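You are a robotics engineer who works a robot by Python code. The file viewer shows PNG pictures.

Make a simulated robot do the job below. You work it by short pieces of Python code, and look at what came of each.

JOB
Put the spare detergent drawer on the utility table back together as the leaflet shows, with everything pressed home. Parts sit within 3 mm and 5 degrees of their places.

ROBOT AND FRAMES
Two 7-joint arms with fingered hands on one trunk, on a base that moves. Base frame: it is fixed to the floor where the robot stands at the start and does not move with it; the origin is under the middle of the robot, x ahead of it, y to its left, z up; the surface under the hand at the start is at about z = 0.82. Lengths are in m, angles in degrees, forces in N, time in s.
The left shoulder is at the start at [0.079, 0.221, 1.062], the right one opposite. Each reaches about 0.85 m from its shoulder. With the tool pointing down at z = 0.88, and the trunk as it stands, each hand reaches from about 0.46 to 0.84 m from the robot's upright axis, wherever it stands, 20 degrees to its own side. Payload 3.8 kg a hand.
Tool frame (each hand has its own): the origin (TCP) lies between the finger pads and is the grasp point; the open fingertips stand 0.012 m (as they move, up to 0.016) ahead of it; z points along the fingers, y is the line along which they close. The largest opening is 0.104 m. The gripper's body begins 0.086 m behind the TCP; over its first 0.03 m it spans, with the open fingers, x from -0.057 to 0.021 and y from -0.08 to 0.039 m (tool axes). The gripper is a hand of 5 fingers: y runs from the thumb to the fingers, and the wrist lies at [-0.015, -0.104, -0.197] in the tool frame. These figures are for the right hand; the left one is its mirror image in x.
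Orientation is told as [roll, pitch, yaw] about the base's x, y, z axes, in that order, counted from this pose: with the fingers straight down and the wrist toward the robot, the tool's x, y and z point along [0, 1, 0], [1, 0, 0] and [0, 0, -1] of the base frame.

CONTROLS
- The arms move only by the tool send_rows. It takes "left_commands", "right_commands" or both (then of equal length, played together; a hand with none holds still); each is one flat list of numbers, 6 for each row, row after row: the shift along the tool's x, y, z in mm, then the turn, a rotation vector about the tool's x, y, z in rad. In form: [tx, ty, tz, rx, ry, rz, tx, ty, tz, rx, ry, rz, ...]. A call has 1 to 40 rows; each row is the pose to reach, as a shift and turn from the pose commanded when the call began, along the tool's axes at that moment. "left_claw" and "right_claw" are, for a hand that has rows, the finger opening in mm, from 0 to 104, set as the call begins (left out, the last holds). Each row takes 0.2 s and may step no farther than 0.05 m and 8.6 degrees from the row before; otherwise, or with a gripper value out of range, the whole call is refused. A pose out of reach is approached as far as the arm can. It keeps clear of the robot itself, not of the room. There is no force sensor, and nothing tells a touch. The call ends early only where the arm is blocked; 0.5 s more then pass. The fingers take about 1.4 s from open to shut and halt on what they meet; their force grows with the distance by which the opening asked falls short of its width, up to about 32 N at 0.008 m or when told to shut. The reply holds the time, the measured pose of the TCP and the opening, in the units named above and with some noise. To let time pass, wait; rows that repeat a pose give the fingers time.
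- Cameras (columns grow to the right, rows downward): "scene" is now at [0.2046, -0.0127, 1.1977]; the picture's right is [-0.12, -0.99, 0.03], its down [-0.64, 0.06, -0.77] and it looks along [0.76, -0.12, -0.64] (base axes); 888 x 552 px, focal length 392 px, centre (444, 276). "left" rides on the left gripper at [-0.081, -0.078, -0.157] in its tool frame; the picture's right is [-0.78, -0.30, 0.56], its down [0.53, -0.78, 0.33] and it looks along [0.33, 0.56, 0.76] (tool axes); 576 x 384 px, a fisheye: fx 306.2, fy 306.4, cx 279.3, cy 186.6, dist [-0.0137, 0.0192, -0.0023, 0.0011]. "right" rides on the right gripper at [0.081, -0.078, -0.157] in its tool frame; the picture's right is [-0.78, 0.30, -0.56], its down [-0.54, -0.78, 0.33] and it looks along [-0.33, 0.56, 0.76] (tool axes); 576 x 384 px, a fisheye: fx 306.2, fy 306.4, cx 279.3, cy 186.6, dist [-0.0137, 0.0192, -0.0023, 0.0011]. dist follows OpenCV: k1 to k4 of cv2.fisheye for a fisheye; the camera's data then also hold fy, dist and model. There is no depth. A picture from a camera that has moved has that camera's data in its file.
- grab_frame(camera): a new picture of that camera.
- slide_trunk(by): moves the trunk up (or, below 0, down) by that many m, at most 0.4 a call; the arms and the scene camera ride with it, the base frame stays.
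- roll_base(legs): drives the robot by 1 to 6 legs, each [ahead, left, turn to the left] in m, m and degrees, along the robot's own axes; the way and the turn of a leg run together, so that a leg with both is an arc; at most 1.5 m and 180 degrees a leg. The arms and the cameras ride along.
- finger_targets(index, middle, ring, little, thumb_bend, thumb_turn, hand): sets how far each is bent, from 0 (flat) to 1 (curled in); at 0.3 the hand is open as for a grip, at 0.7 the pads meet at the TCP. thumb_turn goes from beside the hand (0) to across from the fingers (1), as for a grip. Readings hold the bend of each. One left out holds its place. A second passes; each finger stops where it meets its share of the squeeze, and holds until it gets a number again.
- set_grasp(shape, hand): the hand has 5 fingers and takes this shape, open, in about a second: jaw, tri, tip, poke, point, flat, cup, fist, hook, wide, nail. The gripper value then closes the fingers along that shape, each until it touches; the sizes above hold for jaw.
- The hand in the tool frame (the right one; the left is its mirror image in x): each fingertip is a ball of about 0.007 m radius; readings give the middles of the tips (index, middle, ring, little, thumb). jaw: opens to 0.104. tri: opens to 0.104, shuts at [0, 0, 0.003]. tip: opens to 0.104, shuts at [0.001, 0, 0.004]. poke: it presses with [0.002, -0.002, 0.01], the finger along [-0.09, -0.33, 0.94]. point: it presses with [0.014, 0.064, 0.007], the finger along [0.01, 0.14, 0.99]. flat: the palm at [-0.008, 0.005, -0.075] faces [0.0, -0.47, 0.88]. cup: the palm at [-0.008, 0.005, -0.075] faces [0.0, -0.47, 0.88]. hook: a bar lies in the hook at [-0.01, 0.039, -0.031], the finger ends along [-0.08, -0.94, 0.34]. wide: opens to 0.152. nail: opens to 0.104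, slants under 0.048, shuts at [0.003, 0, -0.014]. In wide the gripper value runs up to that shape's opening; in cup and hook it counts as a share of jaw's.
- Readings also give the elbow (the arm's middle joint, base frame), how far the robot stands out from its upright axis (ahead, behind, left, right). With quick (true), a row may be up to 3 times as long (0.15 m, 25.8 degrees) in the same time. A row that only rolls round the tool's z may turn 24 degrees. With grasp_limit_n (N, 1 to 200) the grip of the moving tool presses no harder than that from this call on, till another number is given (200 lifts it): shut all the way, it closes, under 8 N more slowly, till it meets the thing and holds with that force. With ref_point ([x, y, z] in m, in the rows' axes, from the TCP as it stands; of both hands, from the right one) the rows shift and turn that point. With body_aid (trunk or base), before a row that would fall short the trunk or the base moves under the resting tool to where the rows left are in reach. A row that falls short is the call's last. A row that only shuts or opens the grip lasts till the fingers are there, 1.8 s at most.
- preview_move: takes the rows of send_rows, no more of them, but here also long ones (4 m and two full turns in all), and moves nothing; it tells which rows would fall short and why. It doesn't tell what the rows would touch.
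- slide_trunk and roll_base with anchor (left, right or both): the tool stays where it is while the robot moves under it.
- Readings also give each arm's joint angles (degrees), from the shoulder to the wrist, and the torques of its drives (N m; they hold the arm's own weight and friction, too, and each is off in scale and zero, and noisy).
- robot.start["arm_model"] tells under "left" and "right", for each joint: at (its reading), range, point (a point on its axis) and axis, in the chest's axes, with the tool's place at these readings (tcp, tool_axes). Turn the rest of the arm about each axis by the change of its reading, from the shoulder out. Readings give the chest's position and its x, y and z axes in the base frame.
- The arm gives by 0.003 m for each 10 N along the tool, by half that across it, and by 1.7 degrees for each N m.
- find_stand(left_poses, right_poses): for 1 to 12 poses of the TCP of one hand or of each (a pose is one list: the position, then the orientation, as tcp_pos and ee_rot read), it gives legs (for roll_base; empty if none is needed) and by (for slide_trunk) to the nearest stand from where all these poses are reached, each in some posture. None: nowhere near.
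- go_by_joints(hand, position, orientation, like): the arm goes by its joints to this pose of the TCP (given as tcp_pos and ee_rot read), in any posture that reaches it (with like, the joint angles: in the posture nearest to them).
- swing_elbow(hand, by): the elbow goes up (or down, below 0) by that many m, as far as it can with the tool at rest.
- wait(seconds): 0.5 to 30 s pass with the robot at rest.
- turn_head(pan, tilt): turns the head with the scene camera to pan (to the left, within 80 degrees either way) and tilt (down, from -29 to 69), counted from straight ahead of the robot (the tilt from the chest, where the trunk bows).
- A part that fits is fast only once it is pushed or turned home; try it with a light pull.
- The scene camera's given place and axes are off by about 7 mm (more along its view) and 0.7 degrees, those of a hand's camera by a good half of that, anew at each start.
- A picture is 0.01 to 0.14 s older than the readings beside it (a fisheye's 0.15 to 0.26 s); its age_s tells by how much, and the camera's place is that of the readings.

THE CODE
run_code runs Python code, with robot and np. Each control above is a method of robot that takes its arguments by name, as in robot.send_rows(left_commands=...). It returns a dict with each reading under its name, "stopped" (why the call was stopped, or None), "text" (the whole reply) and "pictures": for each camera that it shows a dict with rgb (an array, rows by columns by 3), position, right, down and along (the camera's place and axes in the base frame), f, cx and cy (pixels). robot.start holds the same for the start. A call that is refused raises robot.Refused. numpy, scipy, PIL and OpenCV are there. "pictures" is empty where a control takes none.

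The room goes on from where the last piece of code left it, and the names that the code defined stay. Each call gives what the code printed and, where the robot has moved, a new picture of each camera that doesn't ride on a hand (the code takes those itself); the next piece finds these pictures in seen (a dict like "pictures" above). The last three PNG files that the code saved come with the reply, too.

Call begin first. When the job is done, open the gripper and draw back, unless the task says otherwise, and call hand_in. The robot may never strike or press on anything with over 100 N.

Request:
begin()

```text
The code runs in /workdir/runs/start0.
t: 0.0
left_tcp_pos: [0.429, 0.1992, 1.1188]
left_ee_rot: [0.1, 0.0, 0.0]
left_opening: 0.1036
left_shape: jaw
left_bend: [0.3, 0.3, 0.3, 0.3, 0.3, 0.97]
left_fingertips: [[-0.0059, 0.0581, 0.0033], [0.0108, 0.0593, 0.0041], [0.0283, 0.0605, 0.0002], [0.0424, 0.057, -0.0194], [-0.0001, -0.0585, 0.0028]]
left_joint angles: [107.8, 55.4, -42.8, 121.9, 83.6, -115.2, 57.4]
left_joint torques: [10.05, -0.03, 5.22, -2.35, -0.56, 0.48, 0.02]
left_elbow: [0.2584, 0.4493, 1.097]
right_tcp_pos: [0.5056, -0.2188, 1.1474]
right_ee_rot: [0.1, 0.0, 0.1]
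right_opening: 0.1035
right_shape: jaw
right_bend: [0.3, 0.3, 0.3, 0.3, 0.3, 0.97]
right_fingertips: [[0.0059, 0.0591, 0.0028], [-0.0115, 0.0588, 0.004], [-0.0279, 0.0591, -0.0005], [-0.0431, 0.0571, -0.0191], [-0.0002, -0.0589, 0.0024]]
right_joint angles: [108.2, 47.5, -43.0, 104.3, -107.3, 114.9, -136.1]
right_joint torques: [12.02, -0.63, 4.96, -1.01, -0.47, -0.57, -0.11]
right_elbow: [0.2876, -0.4242, 1.0991]
trunk travel left (down, up): [-0.15, 0.306]
robot x, y, heading: [0.0016, -0.0011, 0.1]
stands out: [0.581, 0.316, 0.528, 0.503]
chest position: [0.0405, -0.001, 1.0716]
chest axes: [[0.97, 0.0, -0.243], [0.0, 1.0, 0.0], [0.243, 0.0, 0.97]]
head pan, tilt: [-7.4, 26.1]
at 0 s; pictures: scene
```

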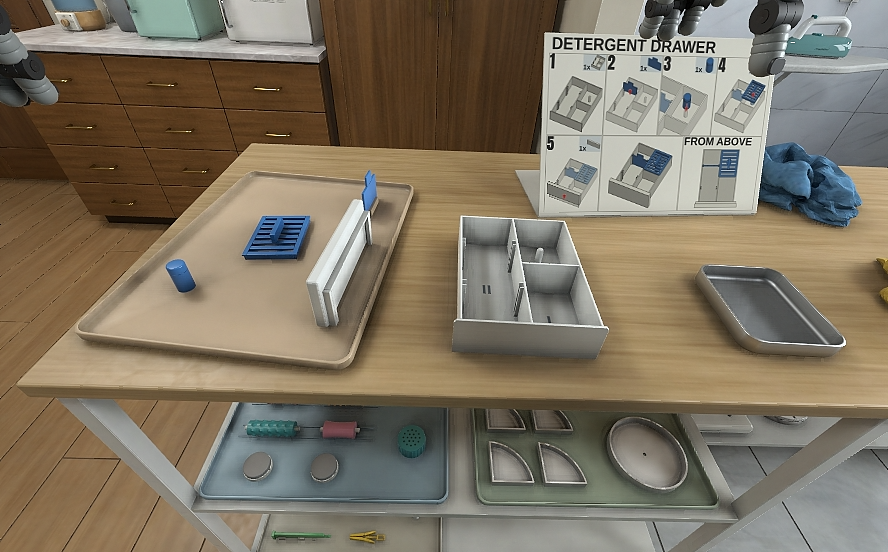

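```python
from PIL import Image
import cv2, json
print(robot.start.keys())
print({k:(v if k!='rgb' else v.shape) for k,v in robot.start['pictures']['scene'].items()})
print(json.dumps(robot.start['arm_model'], default=lambda o: np.array(o).tolist()))
r=robot.grab_frame(camera='scene')
im=r['pictures']['scene']['rgb']
def crop(im,x0,y0,x1,y1,s,name):
    c=Image.fromarray(im[y0:y1,x0:x1]).resize((int((x1-x0)*s),int((y1-y0)*s)),Image.LANCZOS); c.save(name)
crop(im,530,25,790,225,5,'leaf.png')
crop(im,430,200,630,370,6,'drawer.png')
crop(im,140,155,420,345,5,'parts.png')
```

```text
dict_keys(['stopped', 'text', 't', 'left_tcp_pos', 'left_ee_rot', 'left_opening', 'left_shape', 'left_bend', 'left_fingertips', 'left_joint angles', 'left_joint torques', 'left_elbow', 'right_tcp_pos', 'right_ee_rot', 'right_opening', 'right_shape', 'right_bend', 'right_fingertips', 'right_joint angles', 'right_joint torques', 'right_elbow', 'trunk travel left (down, up)', 'robot x, y, heading', 'stands out', 'chest position', 'chest axes', 'head pan, tilt', 'pictures', 'arm_model'])
{'position': array([ 0.2046, -0.0127,  1.1977]), 'right': array([-0.1242, -0.9918,  0.0311]), 'down': array([-0.6412,  0.0563, -0.7653]), 'along': array([ 0.7572, -0.115 , -0.643 ]), 'f': 392.2, 'cx': 444.0, 'cy': 276.0, 'age_s': 0.035, 'rgb': (552, 888, 3)}
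{"left": {"at": [107.85, 55.44, -42.8, 121.91, 83.59, -115.17, 57.41], "range": [[-66.0, 170.0], [-23.0, 147.0], [-147.0, 147.0], [2.0, 144.0], [-164.0, 164.0], [-115.0, 115.0], [-172.0, 172.0]], "point": [[0.0396, 0.1521, 0.0002], [0.0396, 0.2211, 0.0002], [0.0869, 0.2932, 0.0154], [0.2064, 0.4502, 0.0767], [0.2222, 0.3848, 0.1626], [0.2168, 0.2148, 0.3068], [0.2595, 0.2148, 0.2722]], "axis": [[0.0, -1.0, 0.0], [-0.3067, 0.0, 0.9518], [-0.5399, -0.8236, -0.174], [0.7836, -0.4162, -0.4614], [0.0243, 0.7625, -0.6465], [-0.5295, -0.5387, -0.6553], [-0.7778, 0.0, 0.6285]], "slides": [false, false, false, false, false, false, false], "tcp": [0.366, 0.1998, 0.1408], "tool_axes": [[0.0, 1.0, 0.0], [0.97, 0.0, 0.2429], [0.2429, 0.0, -0.97]]}, "right": {"at": [108.18, 47.53, -43.03, 104.33, -107.35, 114.91, -136.11], "range": [[-66.0, 170.0], [-23.0, 147.0], [-147.0, 147.0], [2.0, 144.0], [-164.0, 164.0], [-115.0, 115.0], [-172.0, 172.0]], "point": [[0.0396, -0.1521, 0.0002], [0.0396, -0.2211, 0.0002], [0.0958, -0.2857, 0.0187], [0.2343, -0.4229, 0.087], [0.2633, -0.3747, 0.1804], [0.2818, -0.2344, 0.3528], [0.3246, -0.2344, 0.3182]], "axis": [[0.0, -1.0, 0.0], [0.3123, 0.0, -0.95], [0.6414, -0.7377, 0.2109], [-0.7254, -0.4936, 0.4798], [0.0833, 0.6289, 0.773], [-0.4359, 0.7205, -0.5393], [0.7777, -0.0001, -0.6287]], "slides": [false, false, false, false, false, false, false], "tcp": [0.431, -0.2194, 0.1868], "tool_axes": [[-0.0001, 1.0, -0.0002], [0.9701, 0.0001, 0.2427], [0.2427, -0.0002, -0.9701]]}}
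at 0 s; pictures: leaf.png, drawer.png, parts.png
```

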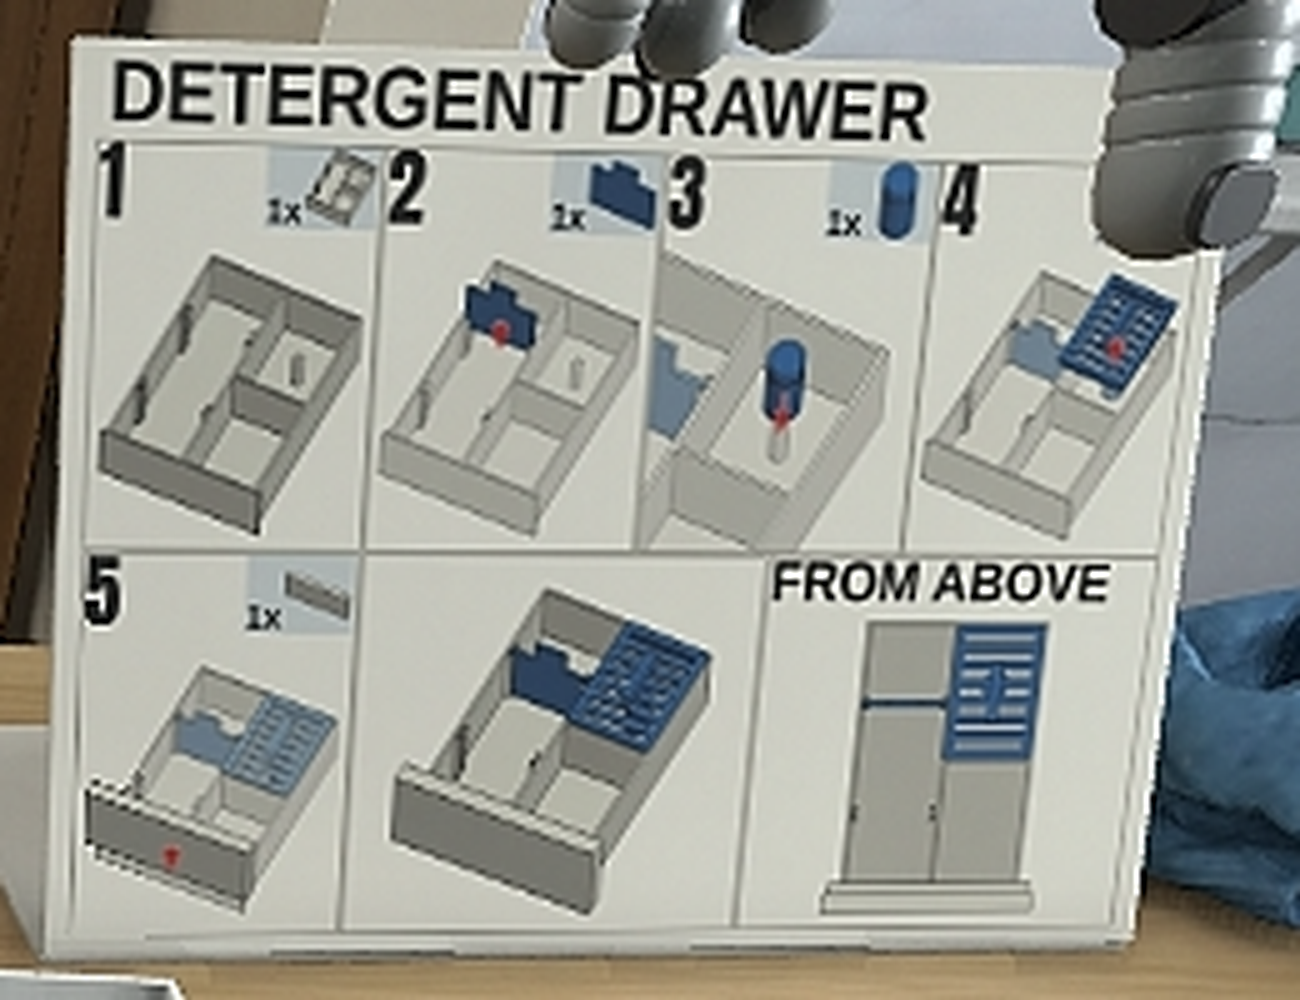

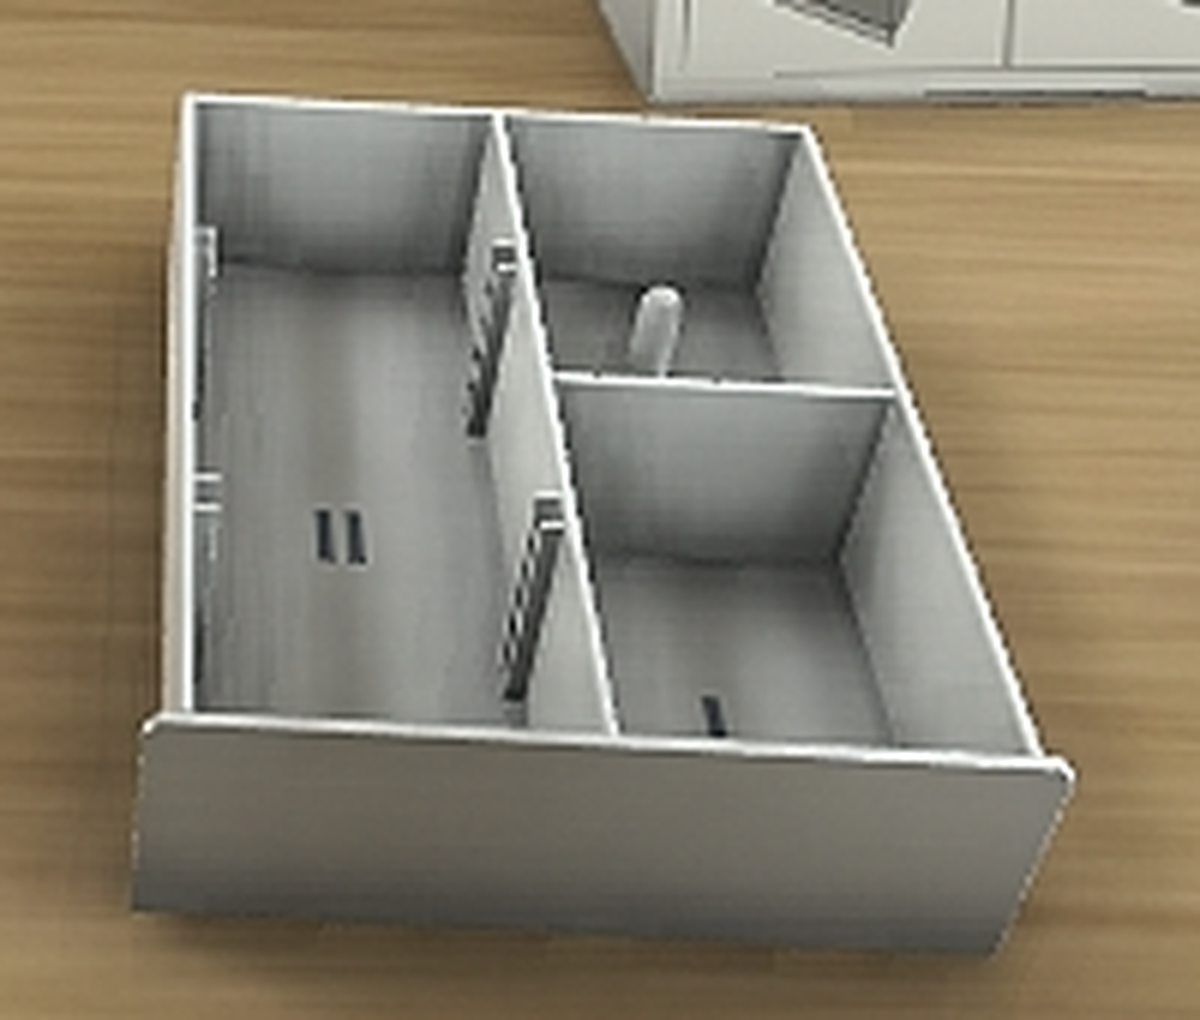

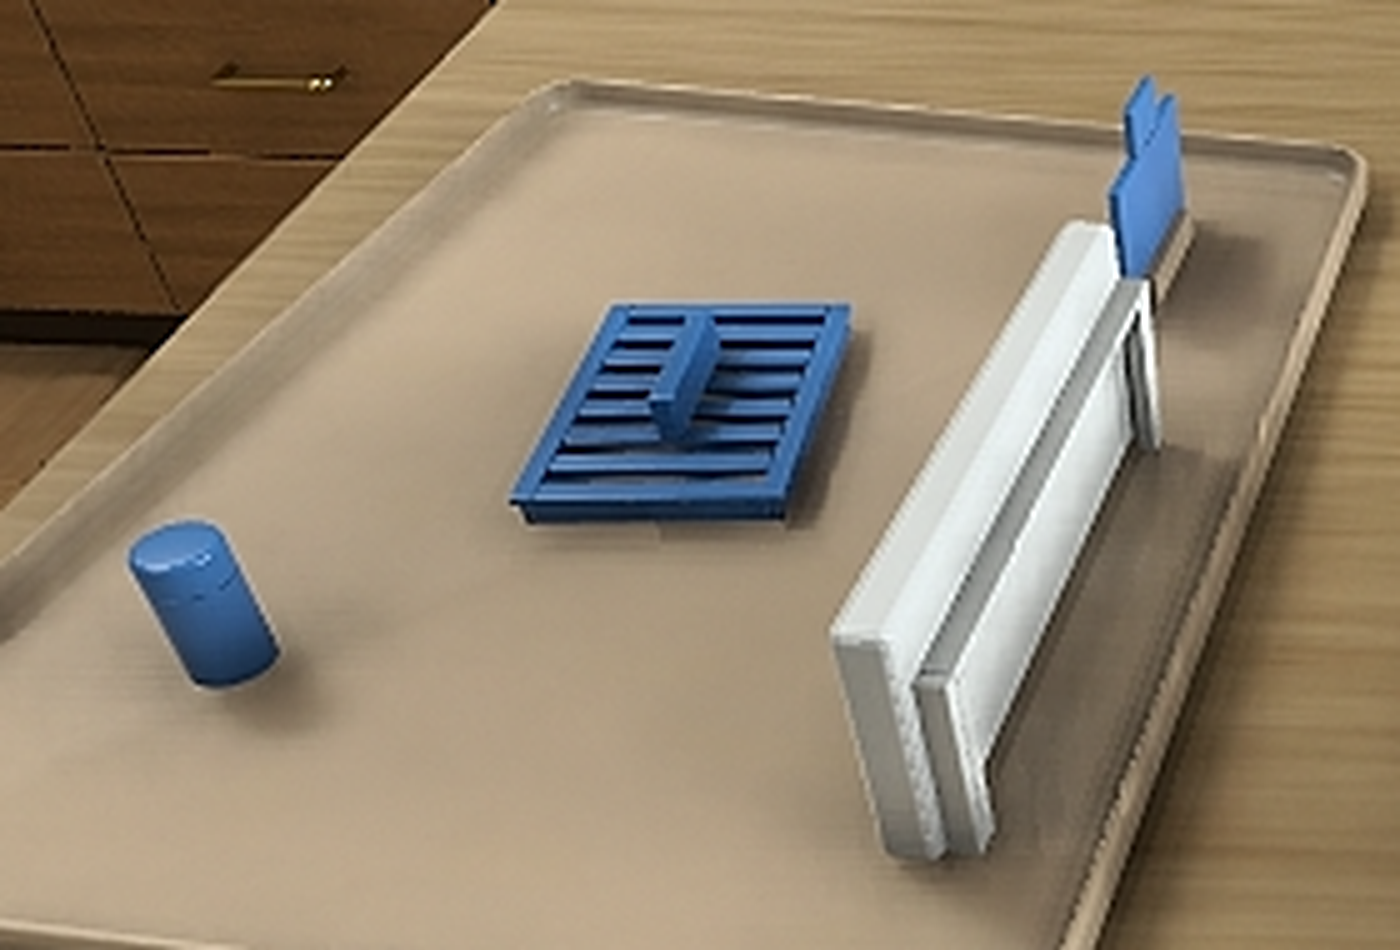

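```python
for c in ['left','right']:
    r=robot.grab_frame(camera=c)
    p=r['pictures'][c]
    print({k:(v if k!='rgb' else v.shape) for k,v in p.items()})
    Image.fromarray(p['rgb']).resize((1152,768),Image.LANCZOS).save(c+'.png')
print(r['text'])
import time
```

```text
{'position': array([0.3518, 0.1191, 1.2769]), 'right': array([-0.2946, -0.777 , -0.5564]), 'down': array([-0.7784,  0.533 , -0.3319]), 'along': array([ 0.5544,  0.3353, -0.7618]), 'f': 306.2, 'cx': 279.3, 'cy': 186.6, 'fy': 306.4, 'dist': array([-0.0137,  0.0192, -0.0023,  0.0011]), 'model': 'fisheye', 'age_s': 0.239, 'rgb': (384, 576, 3)}
{'position': array([ 0.4266, -0.1383,  1.3044]), 'right': array([ 0.2963, -0.7759,  0.5571]), 'down': array([-0.7769, -0.535 , -0.3319]), 'along': array([ 0.5555, -0.3345, -0.7613]), 'f': 306.2, 'cx': 279.3, 'cy': 186.6, 'fy': 306.4, 'dist': array([-0.0137,  0.0192, -0.0023,  0.0011]), 'model': 'fisheye', 'age_s': 0.206, 'rgb': (384, 576, 3)}
taken
at 0 s; pictures: left.png, right.png
```

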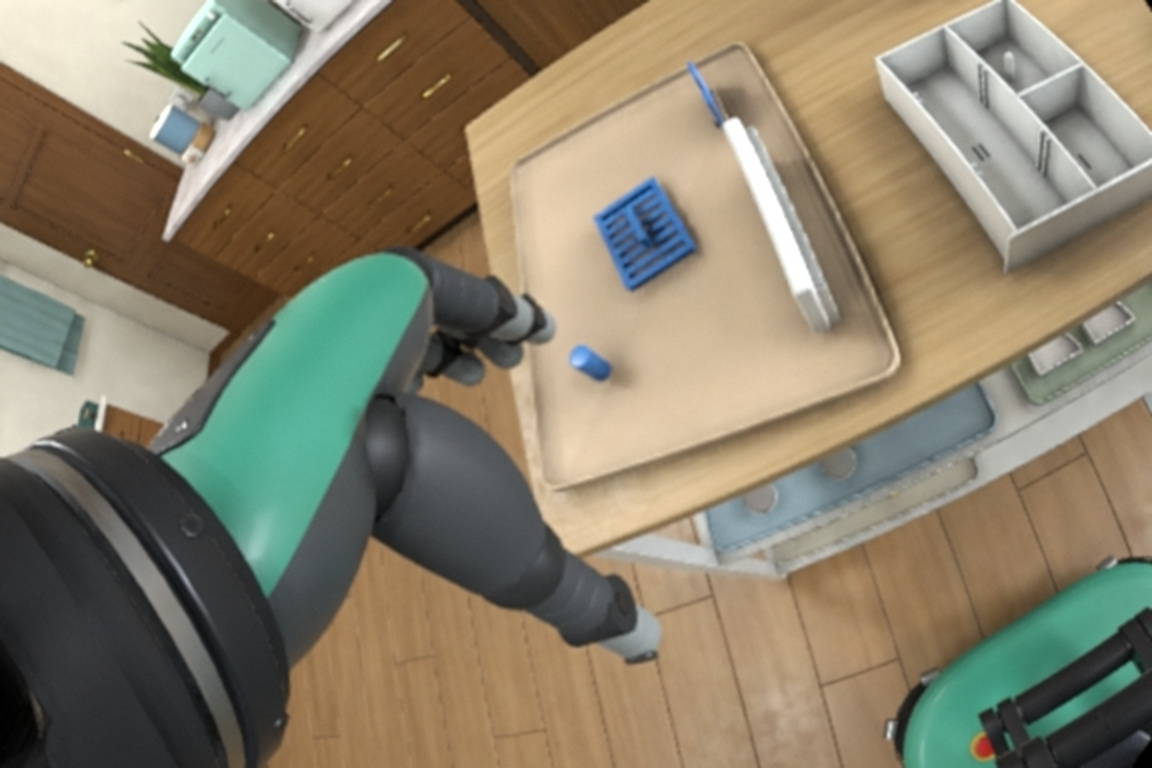

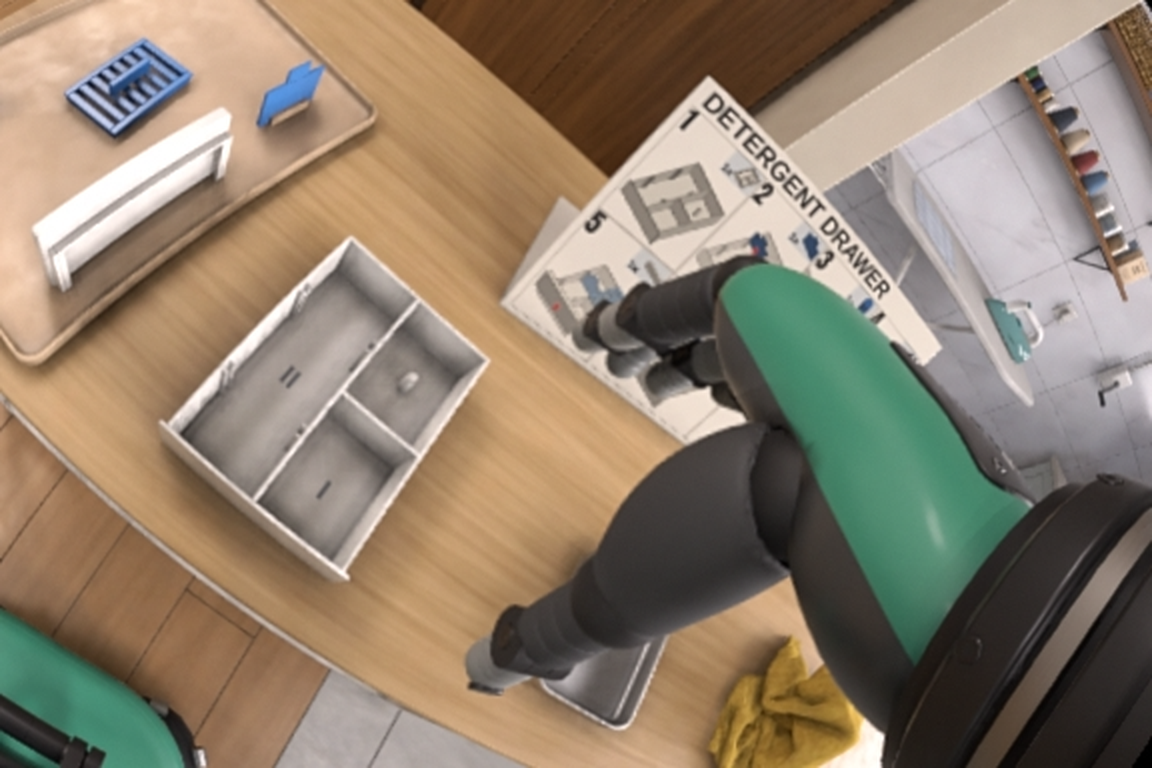

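```python
src = r'''
import numpy as np, cv2, json, time
from PIL import Image, ImageDraw
from scipy.spatial.transform import Rotation as Rot, Slerp
from scipy.optimize import least_squares
np.set_printoptions(precision=4, suppress=True, linewidth=160)
R0=np.array([[0,1,0],[1,0,0],[0,0,-1.]]).T
def rpy2R(rpy): return Rot.from_euler('xyz',rpy,degrees=True).as_matrix()@R0
def R2rpy(R): return Rot.from_matrix(R@R0.T).as_euler('xyz',degrees=True)
def camR(p):
    M=np.array([p['right'],p['down'],p['along']],float).T
    u,s,vt=np.linalg.svd(M); return u@vt
def proj(p,X):
    X=np.asarray(X,float); one=X.ndim==1; X=np.atleast_2d(X)
    c=(X-p['position'])@camR(p)
    if p.get('model')=='fisheye':
        rr=np.hypot(c[:,0],c[:,1]); th=np.arctan2(rr,c[:,2]); k=p['dist']
        td=th*(1+k[0]*th**2+k[1]*th**4+k[2]*th**6+k[3]*th**8)
        s=td/np.maximum(rr,1e-12)
        uv=np.c_[p['f']*s*c[:,0]+p['cx'],p['fy']*s*c[:,1]+p['cy']]
    else:
        uv=np.c_[p['f']*c[:,0]/c[:,2]+p['cx'],p['f']*c[:,1]/c[:,2]+p['cy']]
    return uv[0] if one else uv
def ray(p,uv):
    u,v=uv
    if p.get('model')=='fisheye':
        a=(u-p['cx'])/p['f']; b=(v-p['cy'])/p['fy']; td=np.hypot(a,b); k=p['dist']; th=td
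        for _ in range(20): th=td/(1+k[0]*th**2+k[1]*th**4+k[2]*th**6+k[3]*th**8)
        d=np.array([np.sin(th)*a/max(td,1e-12),np.sin(th)*b/max(td,1e-12),np.cos(th)])
    else:
        d=np.array([(u-p['cx'])/p['f'],(v-p['cy'])/p['f'],1.]); d/=np.linalg.norm(d)
    return camR(p)@d
def onz(p,uv,z):
    d=ray(p,uv); o=np.array(p['position']); return o+d*(z-o[2])/d[2]
def tri(obs):
    A=np.zeros((3,3)); b=np.zeros(3)
    for p,uv in obs:
        d=ray(p,uv); M=np.eye(3)-np.outer(d,d); A+=M; b+=M@p['position']
    X=np.linalg.solve(A,b)
    return X,[np.round(proj(p,X)-uv,1) for p,uv in obs]
def crop(im,x0,y0,x1,y1,s,name=None,grid=0):
    if isinstance(im,dict): im=im['rgb']
    x0,y0=max(0,int(x0)),max(0,int(y0)); x1,y1=min(im.shape[1],int(x1)),min(im.shape[0],int(y1))
    c=Image.fromarray(np.ascontiguousarray(im[y0:y1,x0:x1])).resize((int((x1-x0)*s),int((y1-y0)*s)),Image.BICUBIC)
    if grid:
        d=ImageDraw.Draw(c)
        for x in range((x0//grid+1)*grid,x1,grid):
            X=(x-x0+.5)*s; d.line([(X,0),(X,8)],fill=(255,0,0)); d.text((X+2,8),str(x),fill=(255,0,0))
        for y in range((y0//grid+1)*grid,y1,grid):
            Y=(y-y0+.5)*s; d.line([(0,Y),(8,Y)],fill=(255,0,0)); d.text((10,Y-5),str(y),fill=(255,0,0))
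    if name: c.save(name)
    return c
'''
open('h1.py','w').write(src); exec(src)
S0=robot.grab_frame(camera='scene')['pictures']['scene']
L0=robot.grab_frame(camera='left')['pictures']['left']
Rr0=robot.grab_frame(camera='right')['pictures']['right']
def sd(x,y): return (430+x/6-.5,200+y/6-.5)
def sp(x,y): return (140+x/5-.5,155+y/5-.5)
def h(x,y): return (x/2-.5,y/2-.5)
print('rear left top',tri([(S0,sd(187,95)),(L0,h(877,59)),(Rr0,h(351,237))]))
print('rear right top',tri([(S0,sd(808,127)),(Rr0,h(489,361))]))
print('front left top',tri([(S0,sd(152,718)),(L0,h(1008,237)),(Rr0,h(161,423))]))
print('front right top',tri([(S0,sd(1070,765)),(Rr0,h(348,578))]))
print('pipe top',tri([(S0,sd(661,295)),(L0,h(1009,55)),(Rr0,h(411,378))]))
print('cap top',tri([(S0,sp(177,545)),(L0,h(582,356))]))
print('grille corner',tri([(S0,sp(511,500)),(L0,h(631,290)),(Rr0,h(66,95))]))
print('grille corner',tri([(S0,sp(850,305)),(L0,h(654,178)),(Rr0,h(191,73))]))
print('divider tab far',tri([(S0,sp(1148,77)),(Rr0,h(309,61))]))
print('panel near top',tri([(S0,sp(860,635)),(L0,h(806,292)),(Rr0,h(36,231))]))
print('panel far top',tri([(S0,sp(1090,225)),(L0,h(731,120)),(Rr0,h(226,111))]))
print('panel near bottom',onz(S0,sp(915,860),0.823))
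print('front bot',onz(S0,sd(135,908),0.82),onz(S0,sd(993,952),0.82))
print('table',onz(S0,(18,385),0.82),onz(S0,(887,408),0.82),onz(S0,(251,144),0.82))
print('leaflet',onz(S0,(539,216),0.82),onz(S0,(757,214),0.82))
```

```text
rear left top (array([ 0.7356, -0.1074,  0.8718]), [array([-5.5, -0.1]), array([ 1.7, -1.1]), array([2. , 1.9])])
rear right top (array([ 0.7023, -0.2662,  0.878 ]), [array([-5. , -1.6]), array([2.1, 4.1])])
front left top (array([ 0.5207, -0.0677,  0.8662]), [array([-6.6, -2.2]), array([3.5, 2. ]), array([3.6, 0.6])])
front right top (array([ 0.4868, -0.239 ,  0.8715]), [array([-7.5, -2.2]), array([2.9, 5. ])])
pipe top (array([ 0.6685, -0.2179,  0.8495]), [array([-7.2, -0.5]), array([3. , 0.2]), array([3.2, 1.5])])
cap top (array([0.6482, 0.2741, 0.8703]), [array([ 2. , -1.1]), array([-0.5,  1.4])])
grille corner (array([0.7067, 0.2167, 0.8376]), [array([ 0.6, -0.9]), array([-1.3, -0. ]), array([-0.3,  1.6])])
grille corner (array([0.8081, 0.1369, 0.8398]), [array([-2.8, -0.8]), array([-0.3, -1.1]), array([0.5, 2.4])])
divider tab far (array([0.8481, 0.031 , 0.9031]), [array([-2.4, -1.8]), array([0.8, 2.4])])
panel near top (array([0.5658, 0.0904, 0.8981]), [array([-2.6, -2.5]), array([-0.4,  0.6]), array([1.3, 2.8])])
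panel far top (array([0.7464, 0.0475, 0.9011]), [array([-3.4, -0.8]), array([ 0.4, -0.9]), array([1. , 2.1])])
panel near bottom [0.5603 0.0868 0.823 ]
front bot [ 0.5076 -0.0723  0.82  ] [ 0.4791 -0.2442  0.82  ]
table [0.5078 0.4026 0.82  ] [ 0.3797 -0.5435  0.82  ] [1.1794 0.3211 0.82  ]
leaflet [ 0.8059 -0.2778  0.82  ] [ 0.7816 -0.7081  0.82  ]
at 0 s; pictures: none, as the robot has not moved
```

```python
rs=[robot.wait(seconds=0.5) for i in range(8)]
for k in ['left_tcp_pos','left_ee_rot','right_tcp_pos','right_ee_rot','robot x, y, heading','chest position','left_joint angles','left_joint torques','head pan, tilt']:
    a=np.array([r[k] for r in rs]); print(k,a.mean(0),a.std(0))
print(repr(rs[0]['left_ee_rot']),repr(rs[0]['left_tcp_pos']))
ps=[robot.grab_frame(camera='left') for i in range(6)]
print(ps[0].keys())
for k in ['position','right','along']:
    a=np.array([p['pictures']['left'][k] for p in ps]); print(k,a.mean(0),a.std(0))
print(np.std(np.array([p['pictures']['left']['rgb'] for p in ps],float),0).mean())
poses={'divpick':[0.83,0.04,0.895,0,0,-100],'divplace':[0.665,-0.135,0.89,0,0,-10],'cappick':[0.648,0.274,0.86,0,0,-30],'capplace':[0.668,-0.215,0.87,0,0,-40],'gpick':[0.755,0.18,0.85,0,0,-90],'gplace':[0.668,-0.215,0.89,0,0,-100],'ppick':[0.655,0.07,0.89,0,0,-103],'pplace':[0.5,-0.153,0.89,0,0,-10]}
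for k,v in poses.items():
    try: print(k,robot.find_stand(left_poses=[v])['text'])
    except Exception as e: print(k,e)
print(robot.find_stand(left_poses=list(poses.values()))['text'])
```

```text
left_tcp_pos [0.429  0.1992 1.1188] [0. 0. 0.]
left_ee_rot [0.1 0.  0. ] [0. 0. 0.]
right_tcp_pos [ 0.5056 -0.2188  1.1474] [0. 0. 0.]
right_ee_rot [0.1 0.  0.1] [0. 0. 0.]
robot x, y, heading [ 0.0016 -0.0011  0.1   ] [0. 0. 0.]
chest position [ 0.0405 -0.001   1.0716] [0. 0. 0.]
left_joint angles [ 107.8   55.4  -42.8  121.9   83.6 -115.2   57.4] [0. 0. 0. 0. 0. 0. 0.]
left_joint torques [ 9.9725 -0.1325  5.3075 -2.3587 -0.5675  0.485   0.0238] [0.0342 0.0576 0.0479 0.0533 0.0066 0.0087 0.0099]
head pan, tilt [-7.4 26.1] [0. 0.]
[0.1, 0.0, 0.0] [0.4289, 0.1992, 1.1187]
dict_keys(['stopped', 'text', 'taken', 'pictures'])
position [0.3518 0.1191 1.2769] [0. 0. 0.]
right [-0.2946 -0.7769 -0.5565] [0. 0. 0.]
along [ 0.5544  0.3353 -0.7618] [0. 0. 0.]
6.5116457727961725
divpick legs: [[0.15, 0.0, 0.0], [0.0, 0.0, -60.0]]
by: 0.0
divplace legs: [[0.075, -0.075, 0.0]]
by: 0.0
cappick legs: []
by: 0.0
capplace legs: [[0.075, -0.15, 0.0]]
by: 0.0
gpick legs: [[0.15, 0.0, 0.0], [0.0, 0.0, -15.0]]
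by: 0.0
gplace legs: [[0.15, -0.15, 0.0]]
by: -0.1
ppick legs: [[0.15, 0.0, 0.0]]
by: 0.0
pplace legs: []
by: 0.0
legs: [[0.15, 0.0, 0.0], [0.0, 0.0, -30.0]]
by: 0.0
at 4 s; pictures: scene
```

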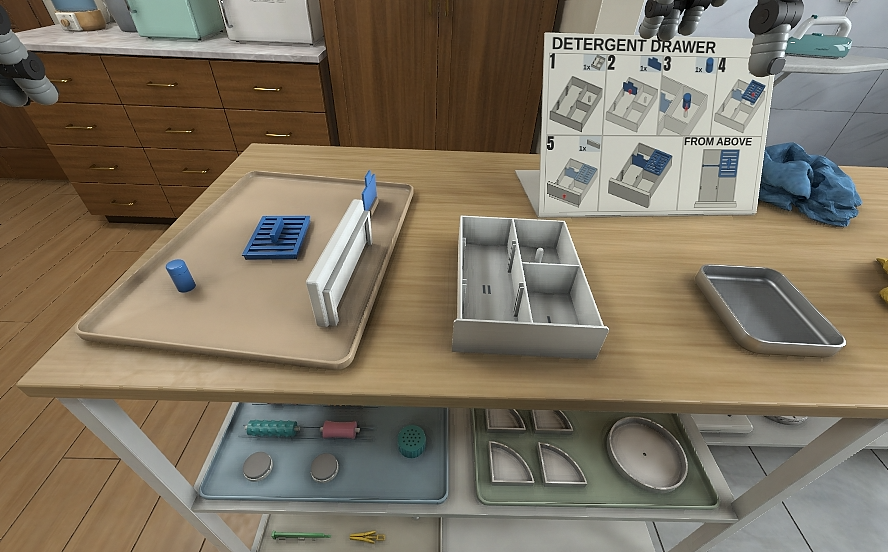

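```python
src = r'''
ST={}
CMD={}
def upd(r):
    for k,v in r.items():
        if k not in ('pictures',): ST[k]=v
    return r
def meas(hand):
    return np.array(ST[hand+'_tcp_pos'],float), rpy2R(ST[hand+'_ee_rot'])
def sync(hand=None):
    for hh in ([hand] if hand else ['left','right']): CMD[hh]=meas(hh)
def rel(p0,Ra,p,R):
    return list(Ra.T@(p-p0)*1000)+list(Rot.from_matrix(Ra.T@R).as_rotvec())
def path(hand,wps,step=0.025,rstep=5.0):
    p0,Ra=CMD[hand]; out=[]; pc,Rc=p0,Ra
    for p,R in wps:
        p=np.array(p,float); R=Rc if R is None else (rpy2R(R) if np.ndim(R)==1 else np.array(R))
        rv=Rot.from_matrix(Rc.T@R).as_rotvec()
        n=max(1,int(np.ceil(np.linalg.norm(p-pc)/step-1e-9)),int(np.ceil(np.degrees(np.linalg.norm(rv))/rstep-1e-9)))
        for i in range(1,n+1):
            out.append((pc+(p-pc)*i/n, Rc@Rot.from_rotvec(rv*i/n).as_matrix()))
        pc,Rc=p,R
    return out
def status(hand):
    p,R=meas(hand); pc,Rc=CMD[hand]
    return '%s pos %s rpy %s open %.4f | err(mm) %s rot %s | q %s'%(hand,p,np.round(R2rpy(R),1),ST[hand+'_opening'],np.round((p-pc)*1000,1),np.round(np.degrees(Rot.from_matrix(R@Rc.T).as_rotvec()),2),ST[hand+'_joint angles'])
def play(hand,pts,claw=None,verbose=True,**kw):
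    r=None
    while pts:
        ch,pts=pts[:40],pts[40:]
        p0,Ra=CMD[hand]
        rows=[float(x) for p,R in ch for x in rel(p0,Ra,p,R)]
        a={hand+'_commands':rows}
        if claw is not None: a[hand+'_claw']=float(claw)
        a.update(kw)
        r=upd(robot.send_rows(**a))
        CMD[hand]=ch[-1]
        if r['stopped']:
            print('STOPPED:',r['stopped']); print(status(hand)); sync(hand); return r
    if verbose: print(status(hand))
    return r
def go(hand,p,R=None,step=0.025,rstep=5.0,claw=None,hold=0,via=(),verbose=True,**kw):
    pts=path(hand,list(via)+[(p,R)],step,rstep); pts+= [pts[-1]]*hold
    return play(hand,pts,claw,verbose,**kw)
def dmove(hand,d,**kw):
    return go(hand,CMD[hand][0]+np.array(d,float),None,**kw)
def grip(hand,claw,n=1,**kw):
    return play(hand,[CMD[hand]]*n,claw,**kw)
def prev(hand,wps):
    p0,Ra=CMD[hand]
    rows=[float(x) for p,R in wps for x in rel(p0,Ra,np.array(p,float),rpy2R(R) if np.ndim(R)==1 else R)]
    return robot.preview_move(**{hand+'_commands':rows})['text']
def shot(cam,n=4):
    ps=[robot.grab_frame(camera=cam)['pictures'][cam] for i in range(n)]
    p=dict(ps[-1]); p['rgb']=np.clip(np.mean([q['rgb'].astype(np.float32) for q in ps],0)+.5,0,255).astype(np.uint8)
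    p['position']=np.mean([q['position'] for q in ps],0)
    p['cam']=cam; p['st']=dict(ST)
    return p
AM=robot.start['arm_model']
def fk_chest(hand,q):
    m=AM[hand]; Rr=np.eye(3); t=np.zeros(3); pts=[]; axs=[]
    for i in range(7):
        a=np.array(m['axis'][i],float); a/=np.linalg.norm(a); c=np.array(m['point'][i],float)
        pts.append(Rr@c+t); axs.append(Rr@a)
        Q=Rot.from_rotvec(a*np.radians(q[i]-m['at'][i])).as_matrix()
        t=Rr@(c-Q@c)+t; Rr=Rr@Q
    return Rr@np.array(m['tcp'])+t, Rr@np.array(m['tool_axes']).T, np.array(pts), np.array(axs)
def chest(st=None):
    st=st or ST
    return np.array(st['chest position'],float), np.array(st['chest axes'],float).T
def fk(hand,q,ch=None):
    c,Rc=ch or chest(); p,R,pts,axs=fk_chest(hand,q)
    return c+Rc@p, Rc@R, c+pts@Rc.T, axs@Rc.T
'''
open('h2.py','w').write(src); exec(src)
upd(robot.wait(seconds=0.5)); sync()
print(fk('left',ST['left_joint angles'])[:3]); print(fk('right',ST['right_joint angles'])[:3])
t=time.time(); p=shot('right',6); print(time.time()-t)
a=np.array([robot.grab_frame(camera='right')['pictures']['right']['rgb'] for i in range(4)],float)
print(a.mean((1,2,3)), np.std(a,0).mean())
crop(p,0,0,576,384,2.5,'right.png')
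for wp in [([0.55,-0.25,1.0],[0,0,20]),([0.6,-0.25,0.98],[0,0,40]),([0.62,-0.28,0.98],[0,0,70]),([0.5,-0.25,0.95],[0,-20,0])]:
    print(prev('right',[wp]))
```

```text
(array([0.4297, 0.1987, 1.1189]), array([[ 0.0006,  0.9999, -0.0015],
       [ 1.    , -0.0006,  0.0004],
       [ 0.0004, -0.0015, -0.9999]]), array([[0.079 , 0.1511, 1.0622],
       [0.079 , 0.2201, 1.0622],
       [0.1286, 0.2922, 1.0654],
       [0.2595, 0.4491, 1.0957],
       [0.2958, 0.3837, 1.1752],
       [0.3256, 0.2136, 1.3163],
       [0.3586, 0.2136, 1.2723]]))
(array([ 0.5039, -0.2201,  1.1483]), array([[-0.0009,  1.    , -0.0003],
       [ 1.    ,  0.0009,  0.0009],
       [ 0.0009, -0.0003, -1.    ]]), array([[ 0.079 , -0.1531,  1.0622],
       [ 0.079 , -0.2221,  1.0622],
       [ 0.138 , -0.2867,  1.0665],
       [ 0.289 , -0.4238,  1.0991],
       [ 0.3398, -0.3756,  1.1828],
       [ 0.3995, -0.2354,  1.3456],
       [ 0.4326, -0.2354,  1.3016]]))
12.961693286895752
[121.3448 129.942  128.723  130.8554] 3.8098311170842982
every row is in reach
right fingertips at the last pose, as now bent (base frame): [[0.601, -0.226, 0.998], [0.608, -0.241, 0.997], [0.614, -0.257, 1.001], [0.617, -0.272, 1.02], [0.493, -0.271, 0.999]]
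right hand would fall short: row 1 (row 1: joint 7 at its end (1 is at the shoulder); short by 0.049 m and 10.0 degrees; another posture of the arm reaches the last pose; with body_aid the robot looks for a place from which the rows are in reach)
right fingertips at the last pose, as now bent (base frame): [[0.639, -0.209, 0.978], [0.651, -0.222, 0.977], [0.662, -0.235, 0.981], [0.67, -0.248, 1.0], [0.553, -0.289, 0.979]]
right hand would fall short: row 1 (row 1: joint 7 at its end (1 is at the shoulder); short by 0.121 m and 39.0 degrees; another posture of the arm reaches the last pose; with body_aid the robot looks for a place from which the rows are in reach)
right fingertips at the last pose, as now bent (base frame): [[0.633, -0.225, 0.978], [0.649, -0.229, 0.977], [0.665, -0.235, 0.981], [0.679, -0.242, 1.0], [0.598, -0.337, 0.979]]
every row is in reach
right fingertips at the last pose, as now bent (base frame): [[0.554, -0.245, 0.968], [0.555, -0.262, 0.967], [0.554, -0.279, 0.971], [0.546, -0.294, 0.988], [0.444, -0.251, 0.929]]
at 5 s; pictures: scene, right.png
```

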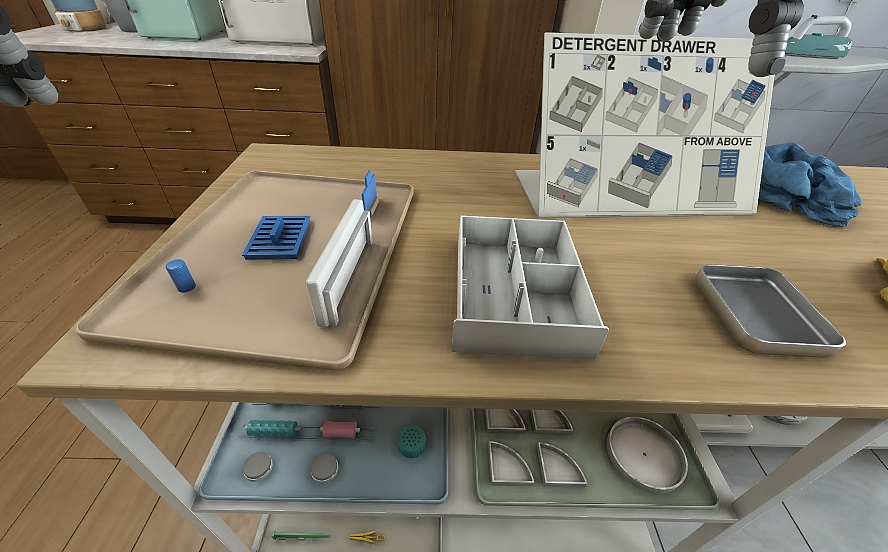

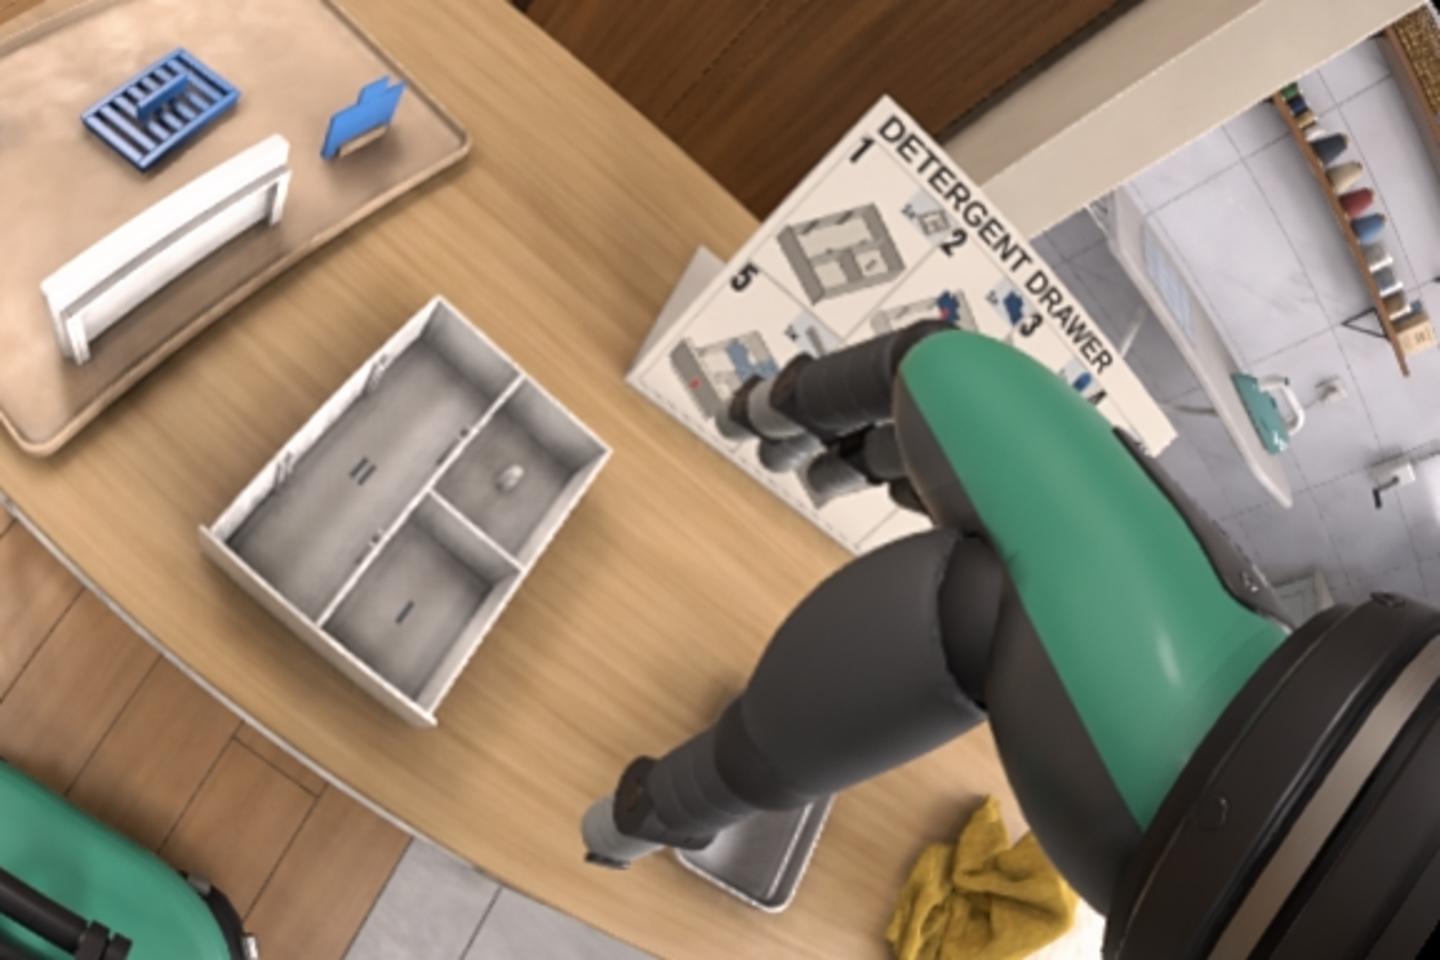

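```python
src = r'''
def ik(hand,p,R,q0,ch=None,wq=0.002,qref=None):
    R=rpy2R(R) if np.ndim(R)==1 else R
    rg=np.array(AM[hand]['range'],float); lo,hi=rg[:,0],rg[:,1]
    mid=(lo+hi)/2; half=(hi-lo)/2
    qref=np.array(q0 if qref is None else qref,float)
    def f(q):
        pp,RR,pts,_=fk(hand,q,ch)
        return np.r_[(pp-p)*100,Rot.from_matrix(RR@R.T).as_rotvec()*20,wq*(q-qref)/57*3,0.05*((q-mid)/half)**4]
    s=least_squares(f,np.clip(q0,lo+.01,hi-.01),bounds=(lo,hi),max_nfev=60)
    e=f(s.x); return s.x,np.linalg.norm(e[:3])*10,np.degrees(np.linalg.norm(e[3:6])/20),np.min(np.minimum(s.x-lo,hi-s.x))
def chest_at(x,y,hd,dz=0):
    c,Rc=chest(); bx,by,bh=ST['robot x, y, heading']
    Q=Rot.from_euler('z',hd-bh,degrees=True).as_matrix()
    return Q@(c-[bx,by,0])+[x,y,dz],Q@Rc
'''
open('h3.py','w').write(src); exec(src)
ql=np.array(ST['left_joint angles']); qr=np.array(ST['right_joint angles'])
for stand in [(0.15,0,-30),(0.12,-0.05,-20),(0.15,-0.1,-10),(0.1,-0.2,-10),(0.15,-0.2,-10)]:
    print(stand)
    for k,v in poses.items():
        o=[]
        for dz in [0,0.1]:
            q,e,er,m=ik('left',np.array(v[:3])+[0,0,dz],v[3:],ql,chest_at(*stand))
            o.append('%s e %.0f %.0f m %.0f'%(np.round(q).astype(int),e,er,m))
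        print('  %9s'%k,*o)
```

```text
(0.15, 0, -30)
    divpick [ 77  61 -43  72 104 -90 -62] e 0 0 m 25 [ 97  60 -55  67 108 -98 -58] e 0 0 m 17
   divplace [100  49 -82 123  54 -97  89] e 0 0 m 18 [ 116   48  -80  118   68 -102   85] e 0 0 m 13
    cappick [101 141 -90 133  96 -51 -10] e 0 0 m 6 [121 135 -79 130  99 -79  -4] e 0 0 m 12
   capplace [ 97  43 -81 112  55 -77  61] e 0 0 m 32 [106  41 -75 109  66 -85  56] e 0 0 m 30
      gpick [ 86  98 -76  95 127 -70 -70] e 0 0 m 37 [ 89  96 -63  93 125 -84 -60] e 0 0 m 31
     gplace [ 88  43 -66  96  93 -70 -21] e 0 0 m 45 [102  41 -66  92 101 -77 -19] e 0 0 m 38
      ppick [ 92  97 -74 119 123 -70 -56] e 0 0 m 25 [ 77  94 -43 114 128 -83 -47] e 0 0 m 30
     pplace [ 131   28 -104  137   76  -95  127] e 0 0 m 7 [144  31 -96 132  93 -96 117] e 0 0 m 12
(0.12, -0.05, -20)
    divpick [ 99  44 -71  45 113 -91 -77] e 0 0 m 24 [113  39 -78  36 117 -99 -76] e 0 0 m 16
   divplace [110  45 -93 117  58 -85  84] e 0 0 m 27 [117  43 -83 112  68 -93  77] e 0 0 m 22
    cappick [ 89 121 -82 120 103 -46 -14] e 0 0 m 24 [100 118 -71 117 105 -66 -10] e 0 0 m 27
   capplace [ 97  37 -82 105  58 -71  51] e 0 0 m 39 [108  35 -77 102  69 -78  47] e 0 0 m 37
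      gpick [ 69  75 -48  76 115 -84 -72] e 0 0 m 31 [ 91  74 -58  74 116 -94 -66] e 0 0 m 21
     gplace [ 91  33 -67  85  97 -72 -32] e 0 0 m 43 [103  31 -68  80 104 -79 -30] e 0 0 m 36
      ppick [ 69  78 -47 105 117 -81 -59] e 0 0 m 34 [101  77 -66 100 124 -90 -53] e 0 0 m 25
     pplace [122  32 -99 137  67 -95 114] e 0 0 m 7 [140  34 -94 132  87 -93 106] e 0 0 m 12
(0.15, -0.1, -10)
    divpick [100  35 -73  42 114 -93 -81] e 0 0 m 22 [ 113   30  -78   31  118 -101  -80] e 0 0 m 14
   divplace [112  40 -94 120  60 -82  82] e 0 0 m 24 [120  39 -85 115  72 -89  76] e 0 0 m 26
    cappick [ 84 111 -76 116 107 -47 -20] e 0 0 m 28 [ 90 110 -63 113 110 -65 -16] e 0 0 m 31
   capplace [ 98  32 -82 109  59 -70  49] e 0 0 m 35 [113  31 -82 105  74 -74  47] e 0 0 m 39
      gpick [ 75  64 -50  72 110 -89 -75] e 0 0 m 26 [ 98  65 -65  70 117 -96 -70] e 0 0 m 19
     gplace [ 91  27 -68  88  97 -74 -34] e 0 0 m 41 [102  25 -66  83 104 -81 -31] e 0 0 m 34
      ppick [ 82  72 -60 103 118 -83 -63] e 0 0 m 32 [103  69 -69  98 126 -91 -57] e 0 0 m 24
     pplace [ 129   28 -101  141   70  -88  115] e 0 0 m 3 [139  32 -89 136  89 -91 104] e 0 0 m 8
(0.1, -0.2, -10)
    divpick [ 106   28  -78   11  113  -98 -102] e 18 6 m 9 [ 115   27  -74   11  108 -104  -97] e 24 8 m 9
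   divplace [ 94  57 -75 119  56 -81  62] e 0 0 m 25 [105  53 -69 114  67 -90  57] e 0 0 m 25
    cappick [ 93 101 -82  89 115 -57 -40] e 0 0 m 46 [ 85 100 -59  86 113 -71 -34] e 0 0 m 44
   capplace [ 91  47 -74 109  65 -67  33] e 0 0 m 35 [101  45 -69 106  74 -77  31] e 0 0 m 38
      gpick [  98   45  -70   17  109 -102 -105] e 0 0 m 13 [ 110   41  -55   11   89 -112 -102] e 2 1 m 3
     gplace [ 91  38 -67  84 105 -78 -48] e 0 0 m 37 [105  37 -70  79 113 -84 -44] e 0 0 m 31
      ppick [ 93  72 -72  82 122 -92 -81] e 0 0 m 23 [ 115   69  -84   78  128 -100  -75] e 0 0 m 15
     pplace [  65   43  -47  144   46 -115   71] e 12 4 m 0 [121  58 -76 143  81 -97  84] e 0 0 m 1
(0.15, -0.2, -10)
    divpick [ 103   39  -77   30  116 -100  -94] e 0 0 m 15 [ 115   28  -71   11  106 -111  -96] e 2 1 m 4
   divplace [ 85  59 -65 130  53 -88  65] e 0 0 m 14 [111  58 -75 125  72 -90  65] e 0 0 m 19
    cappick [100 111 -88  99 114 -57 -39] e 0 0 m 36 [ 99 109 -71  96 113 -72 -33] e 0 0 m 38
   capplace [ 92  51 -76 120  62 -68  41] e 0 0 m 24 [106  50 -74 117  77 -76  39] e 0 0 m 27
      gpick [ 89  67 -69  55 118 -94 -91] e 0 0 m 21 [ 108   66  -78   52  120 -103  -86] e 0 0 m 12
     gplace [ 88  44 -65  98 103 -76 -40] e 0 0 m 39 [103  43 -68  93 113 -82 -36] e 0 0 m 33
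      ppick [ 81  81 -61  96 124 -89 -77] e 0 0 m 26 [108  78 -74  92 128 -99 -70] e 0 0 m 16
     pplace [  86   43  -65  144   62 -115   88] e 29 9 m 0 [ 105   46  -56  144   83 -115   90] e 13 4 m 0
at 5 s; pictures: none, as the robot has not moved
```

```python
upd(robot.turn_head(pan=0,tilt=55))
S1=shot('scene',1)
print({k:v for k,v in S1.items() if k not in('rgb','st')})
crop(S1,0,0,888,552,1.5,'s.png',grid=50)
print(ST['text'])
```

```text
{'position': array([ 0.1728, -0.0002,  1.1591]), 'right': array([-0.002 , -1.    ,  0.0005]), 'down': array([-0.9331,  0.0016, -0.3595]), 'along': array([ 0.3595, -0.0012, -0.9331]), 'f': 392.2, 'cx': 444.0, 'cy': 276.0, 'age_s': 0.041, 'cam': 'scene'}
t: 5.9
left_tcp_pos: [0.429, 0.1992, 1.1188]
left_ee_rot: [0.1, 0.0, 0.0]
left_opening: 0.1036
left_shape: jaw
left_bend: [0.3, 0.3, 0.3, 0.3, 0.3, 0.97]
left_fingertips: [[-0.0059, 0.0581, 0.0033], [0.0108, 0.0593, 0.0041], [0.0283, 0.0605, 0.0002], [0.0424, 0.057, -0.0194], [-0.0001, -0.0585, 0.0028]]
left_joint angles: [107.8, 55.4, -42.8, 121.9, 83.6, -115.2, 57.4]
left_joint torques: [9.93, -0.03, 5.25, -2.42, -0.57, 0.48, 0.03]
left_elbow: [0.2584, 0.4493, 1.097]
right_tcp_pos: [0.5055, -0.2188, 1.1474]
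right_ee_rot: [0.1, 0.0, 0.1]
right_opening: 0.1035
right_shape: jaw
right_bend: [0.3, 0.3, 0.3, 0.3, 0.3, 0.97]
right_fingertips: [[0.0059, 0.0591, 0.0028], [-0.0115, 0.0588, 0.004], [-0.0279, 0.0591, -0.0005], [-0.0431, 0.0571, -0.0191], [-0.0002, -0.0589, 0.0024]]
right_joint angles: [108.2, 47.5, -43.0, 104.3, -107.3, 114.9, -136.1]
right_joint torques: [11.95, -0.79, 4.94, -1.0, -0.47, -0.55, -0.12]
right_elbow: [0.2876, -0.4242, 1.0991]
trunk travel left (down, up): [-0.15, 0.306]
robot x, y, heading: [0.0016, -0.0011, 0.1]
stands out: [0.581, 0.316, 0.528, 0.503]
chest position: [0.0405, -0.001, 1.0717]
chest axes: [[0.97, 0.0, -0.243], [0.0, 1.0, 0.0], [0.243, 0.0, 0.97]]
head pan, tilt: [-0.1, 54.9]
at 6 s; pictures: scene, s.png
```

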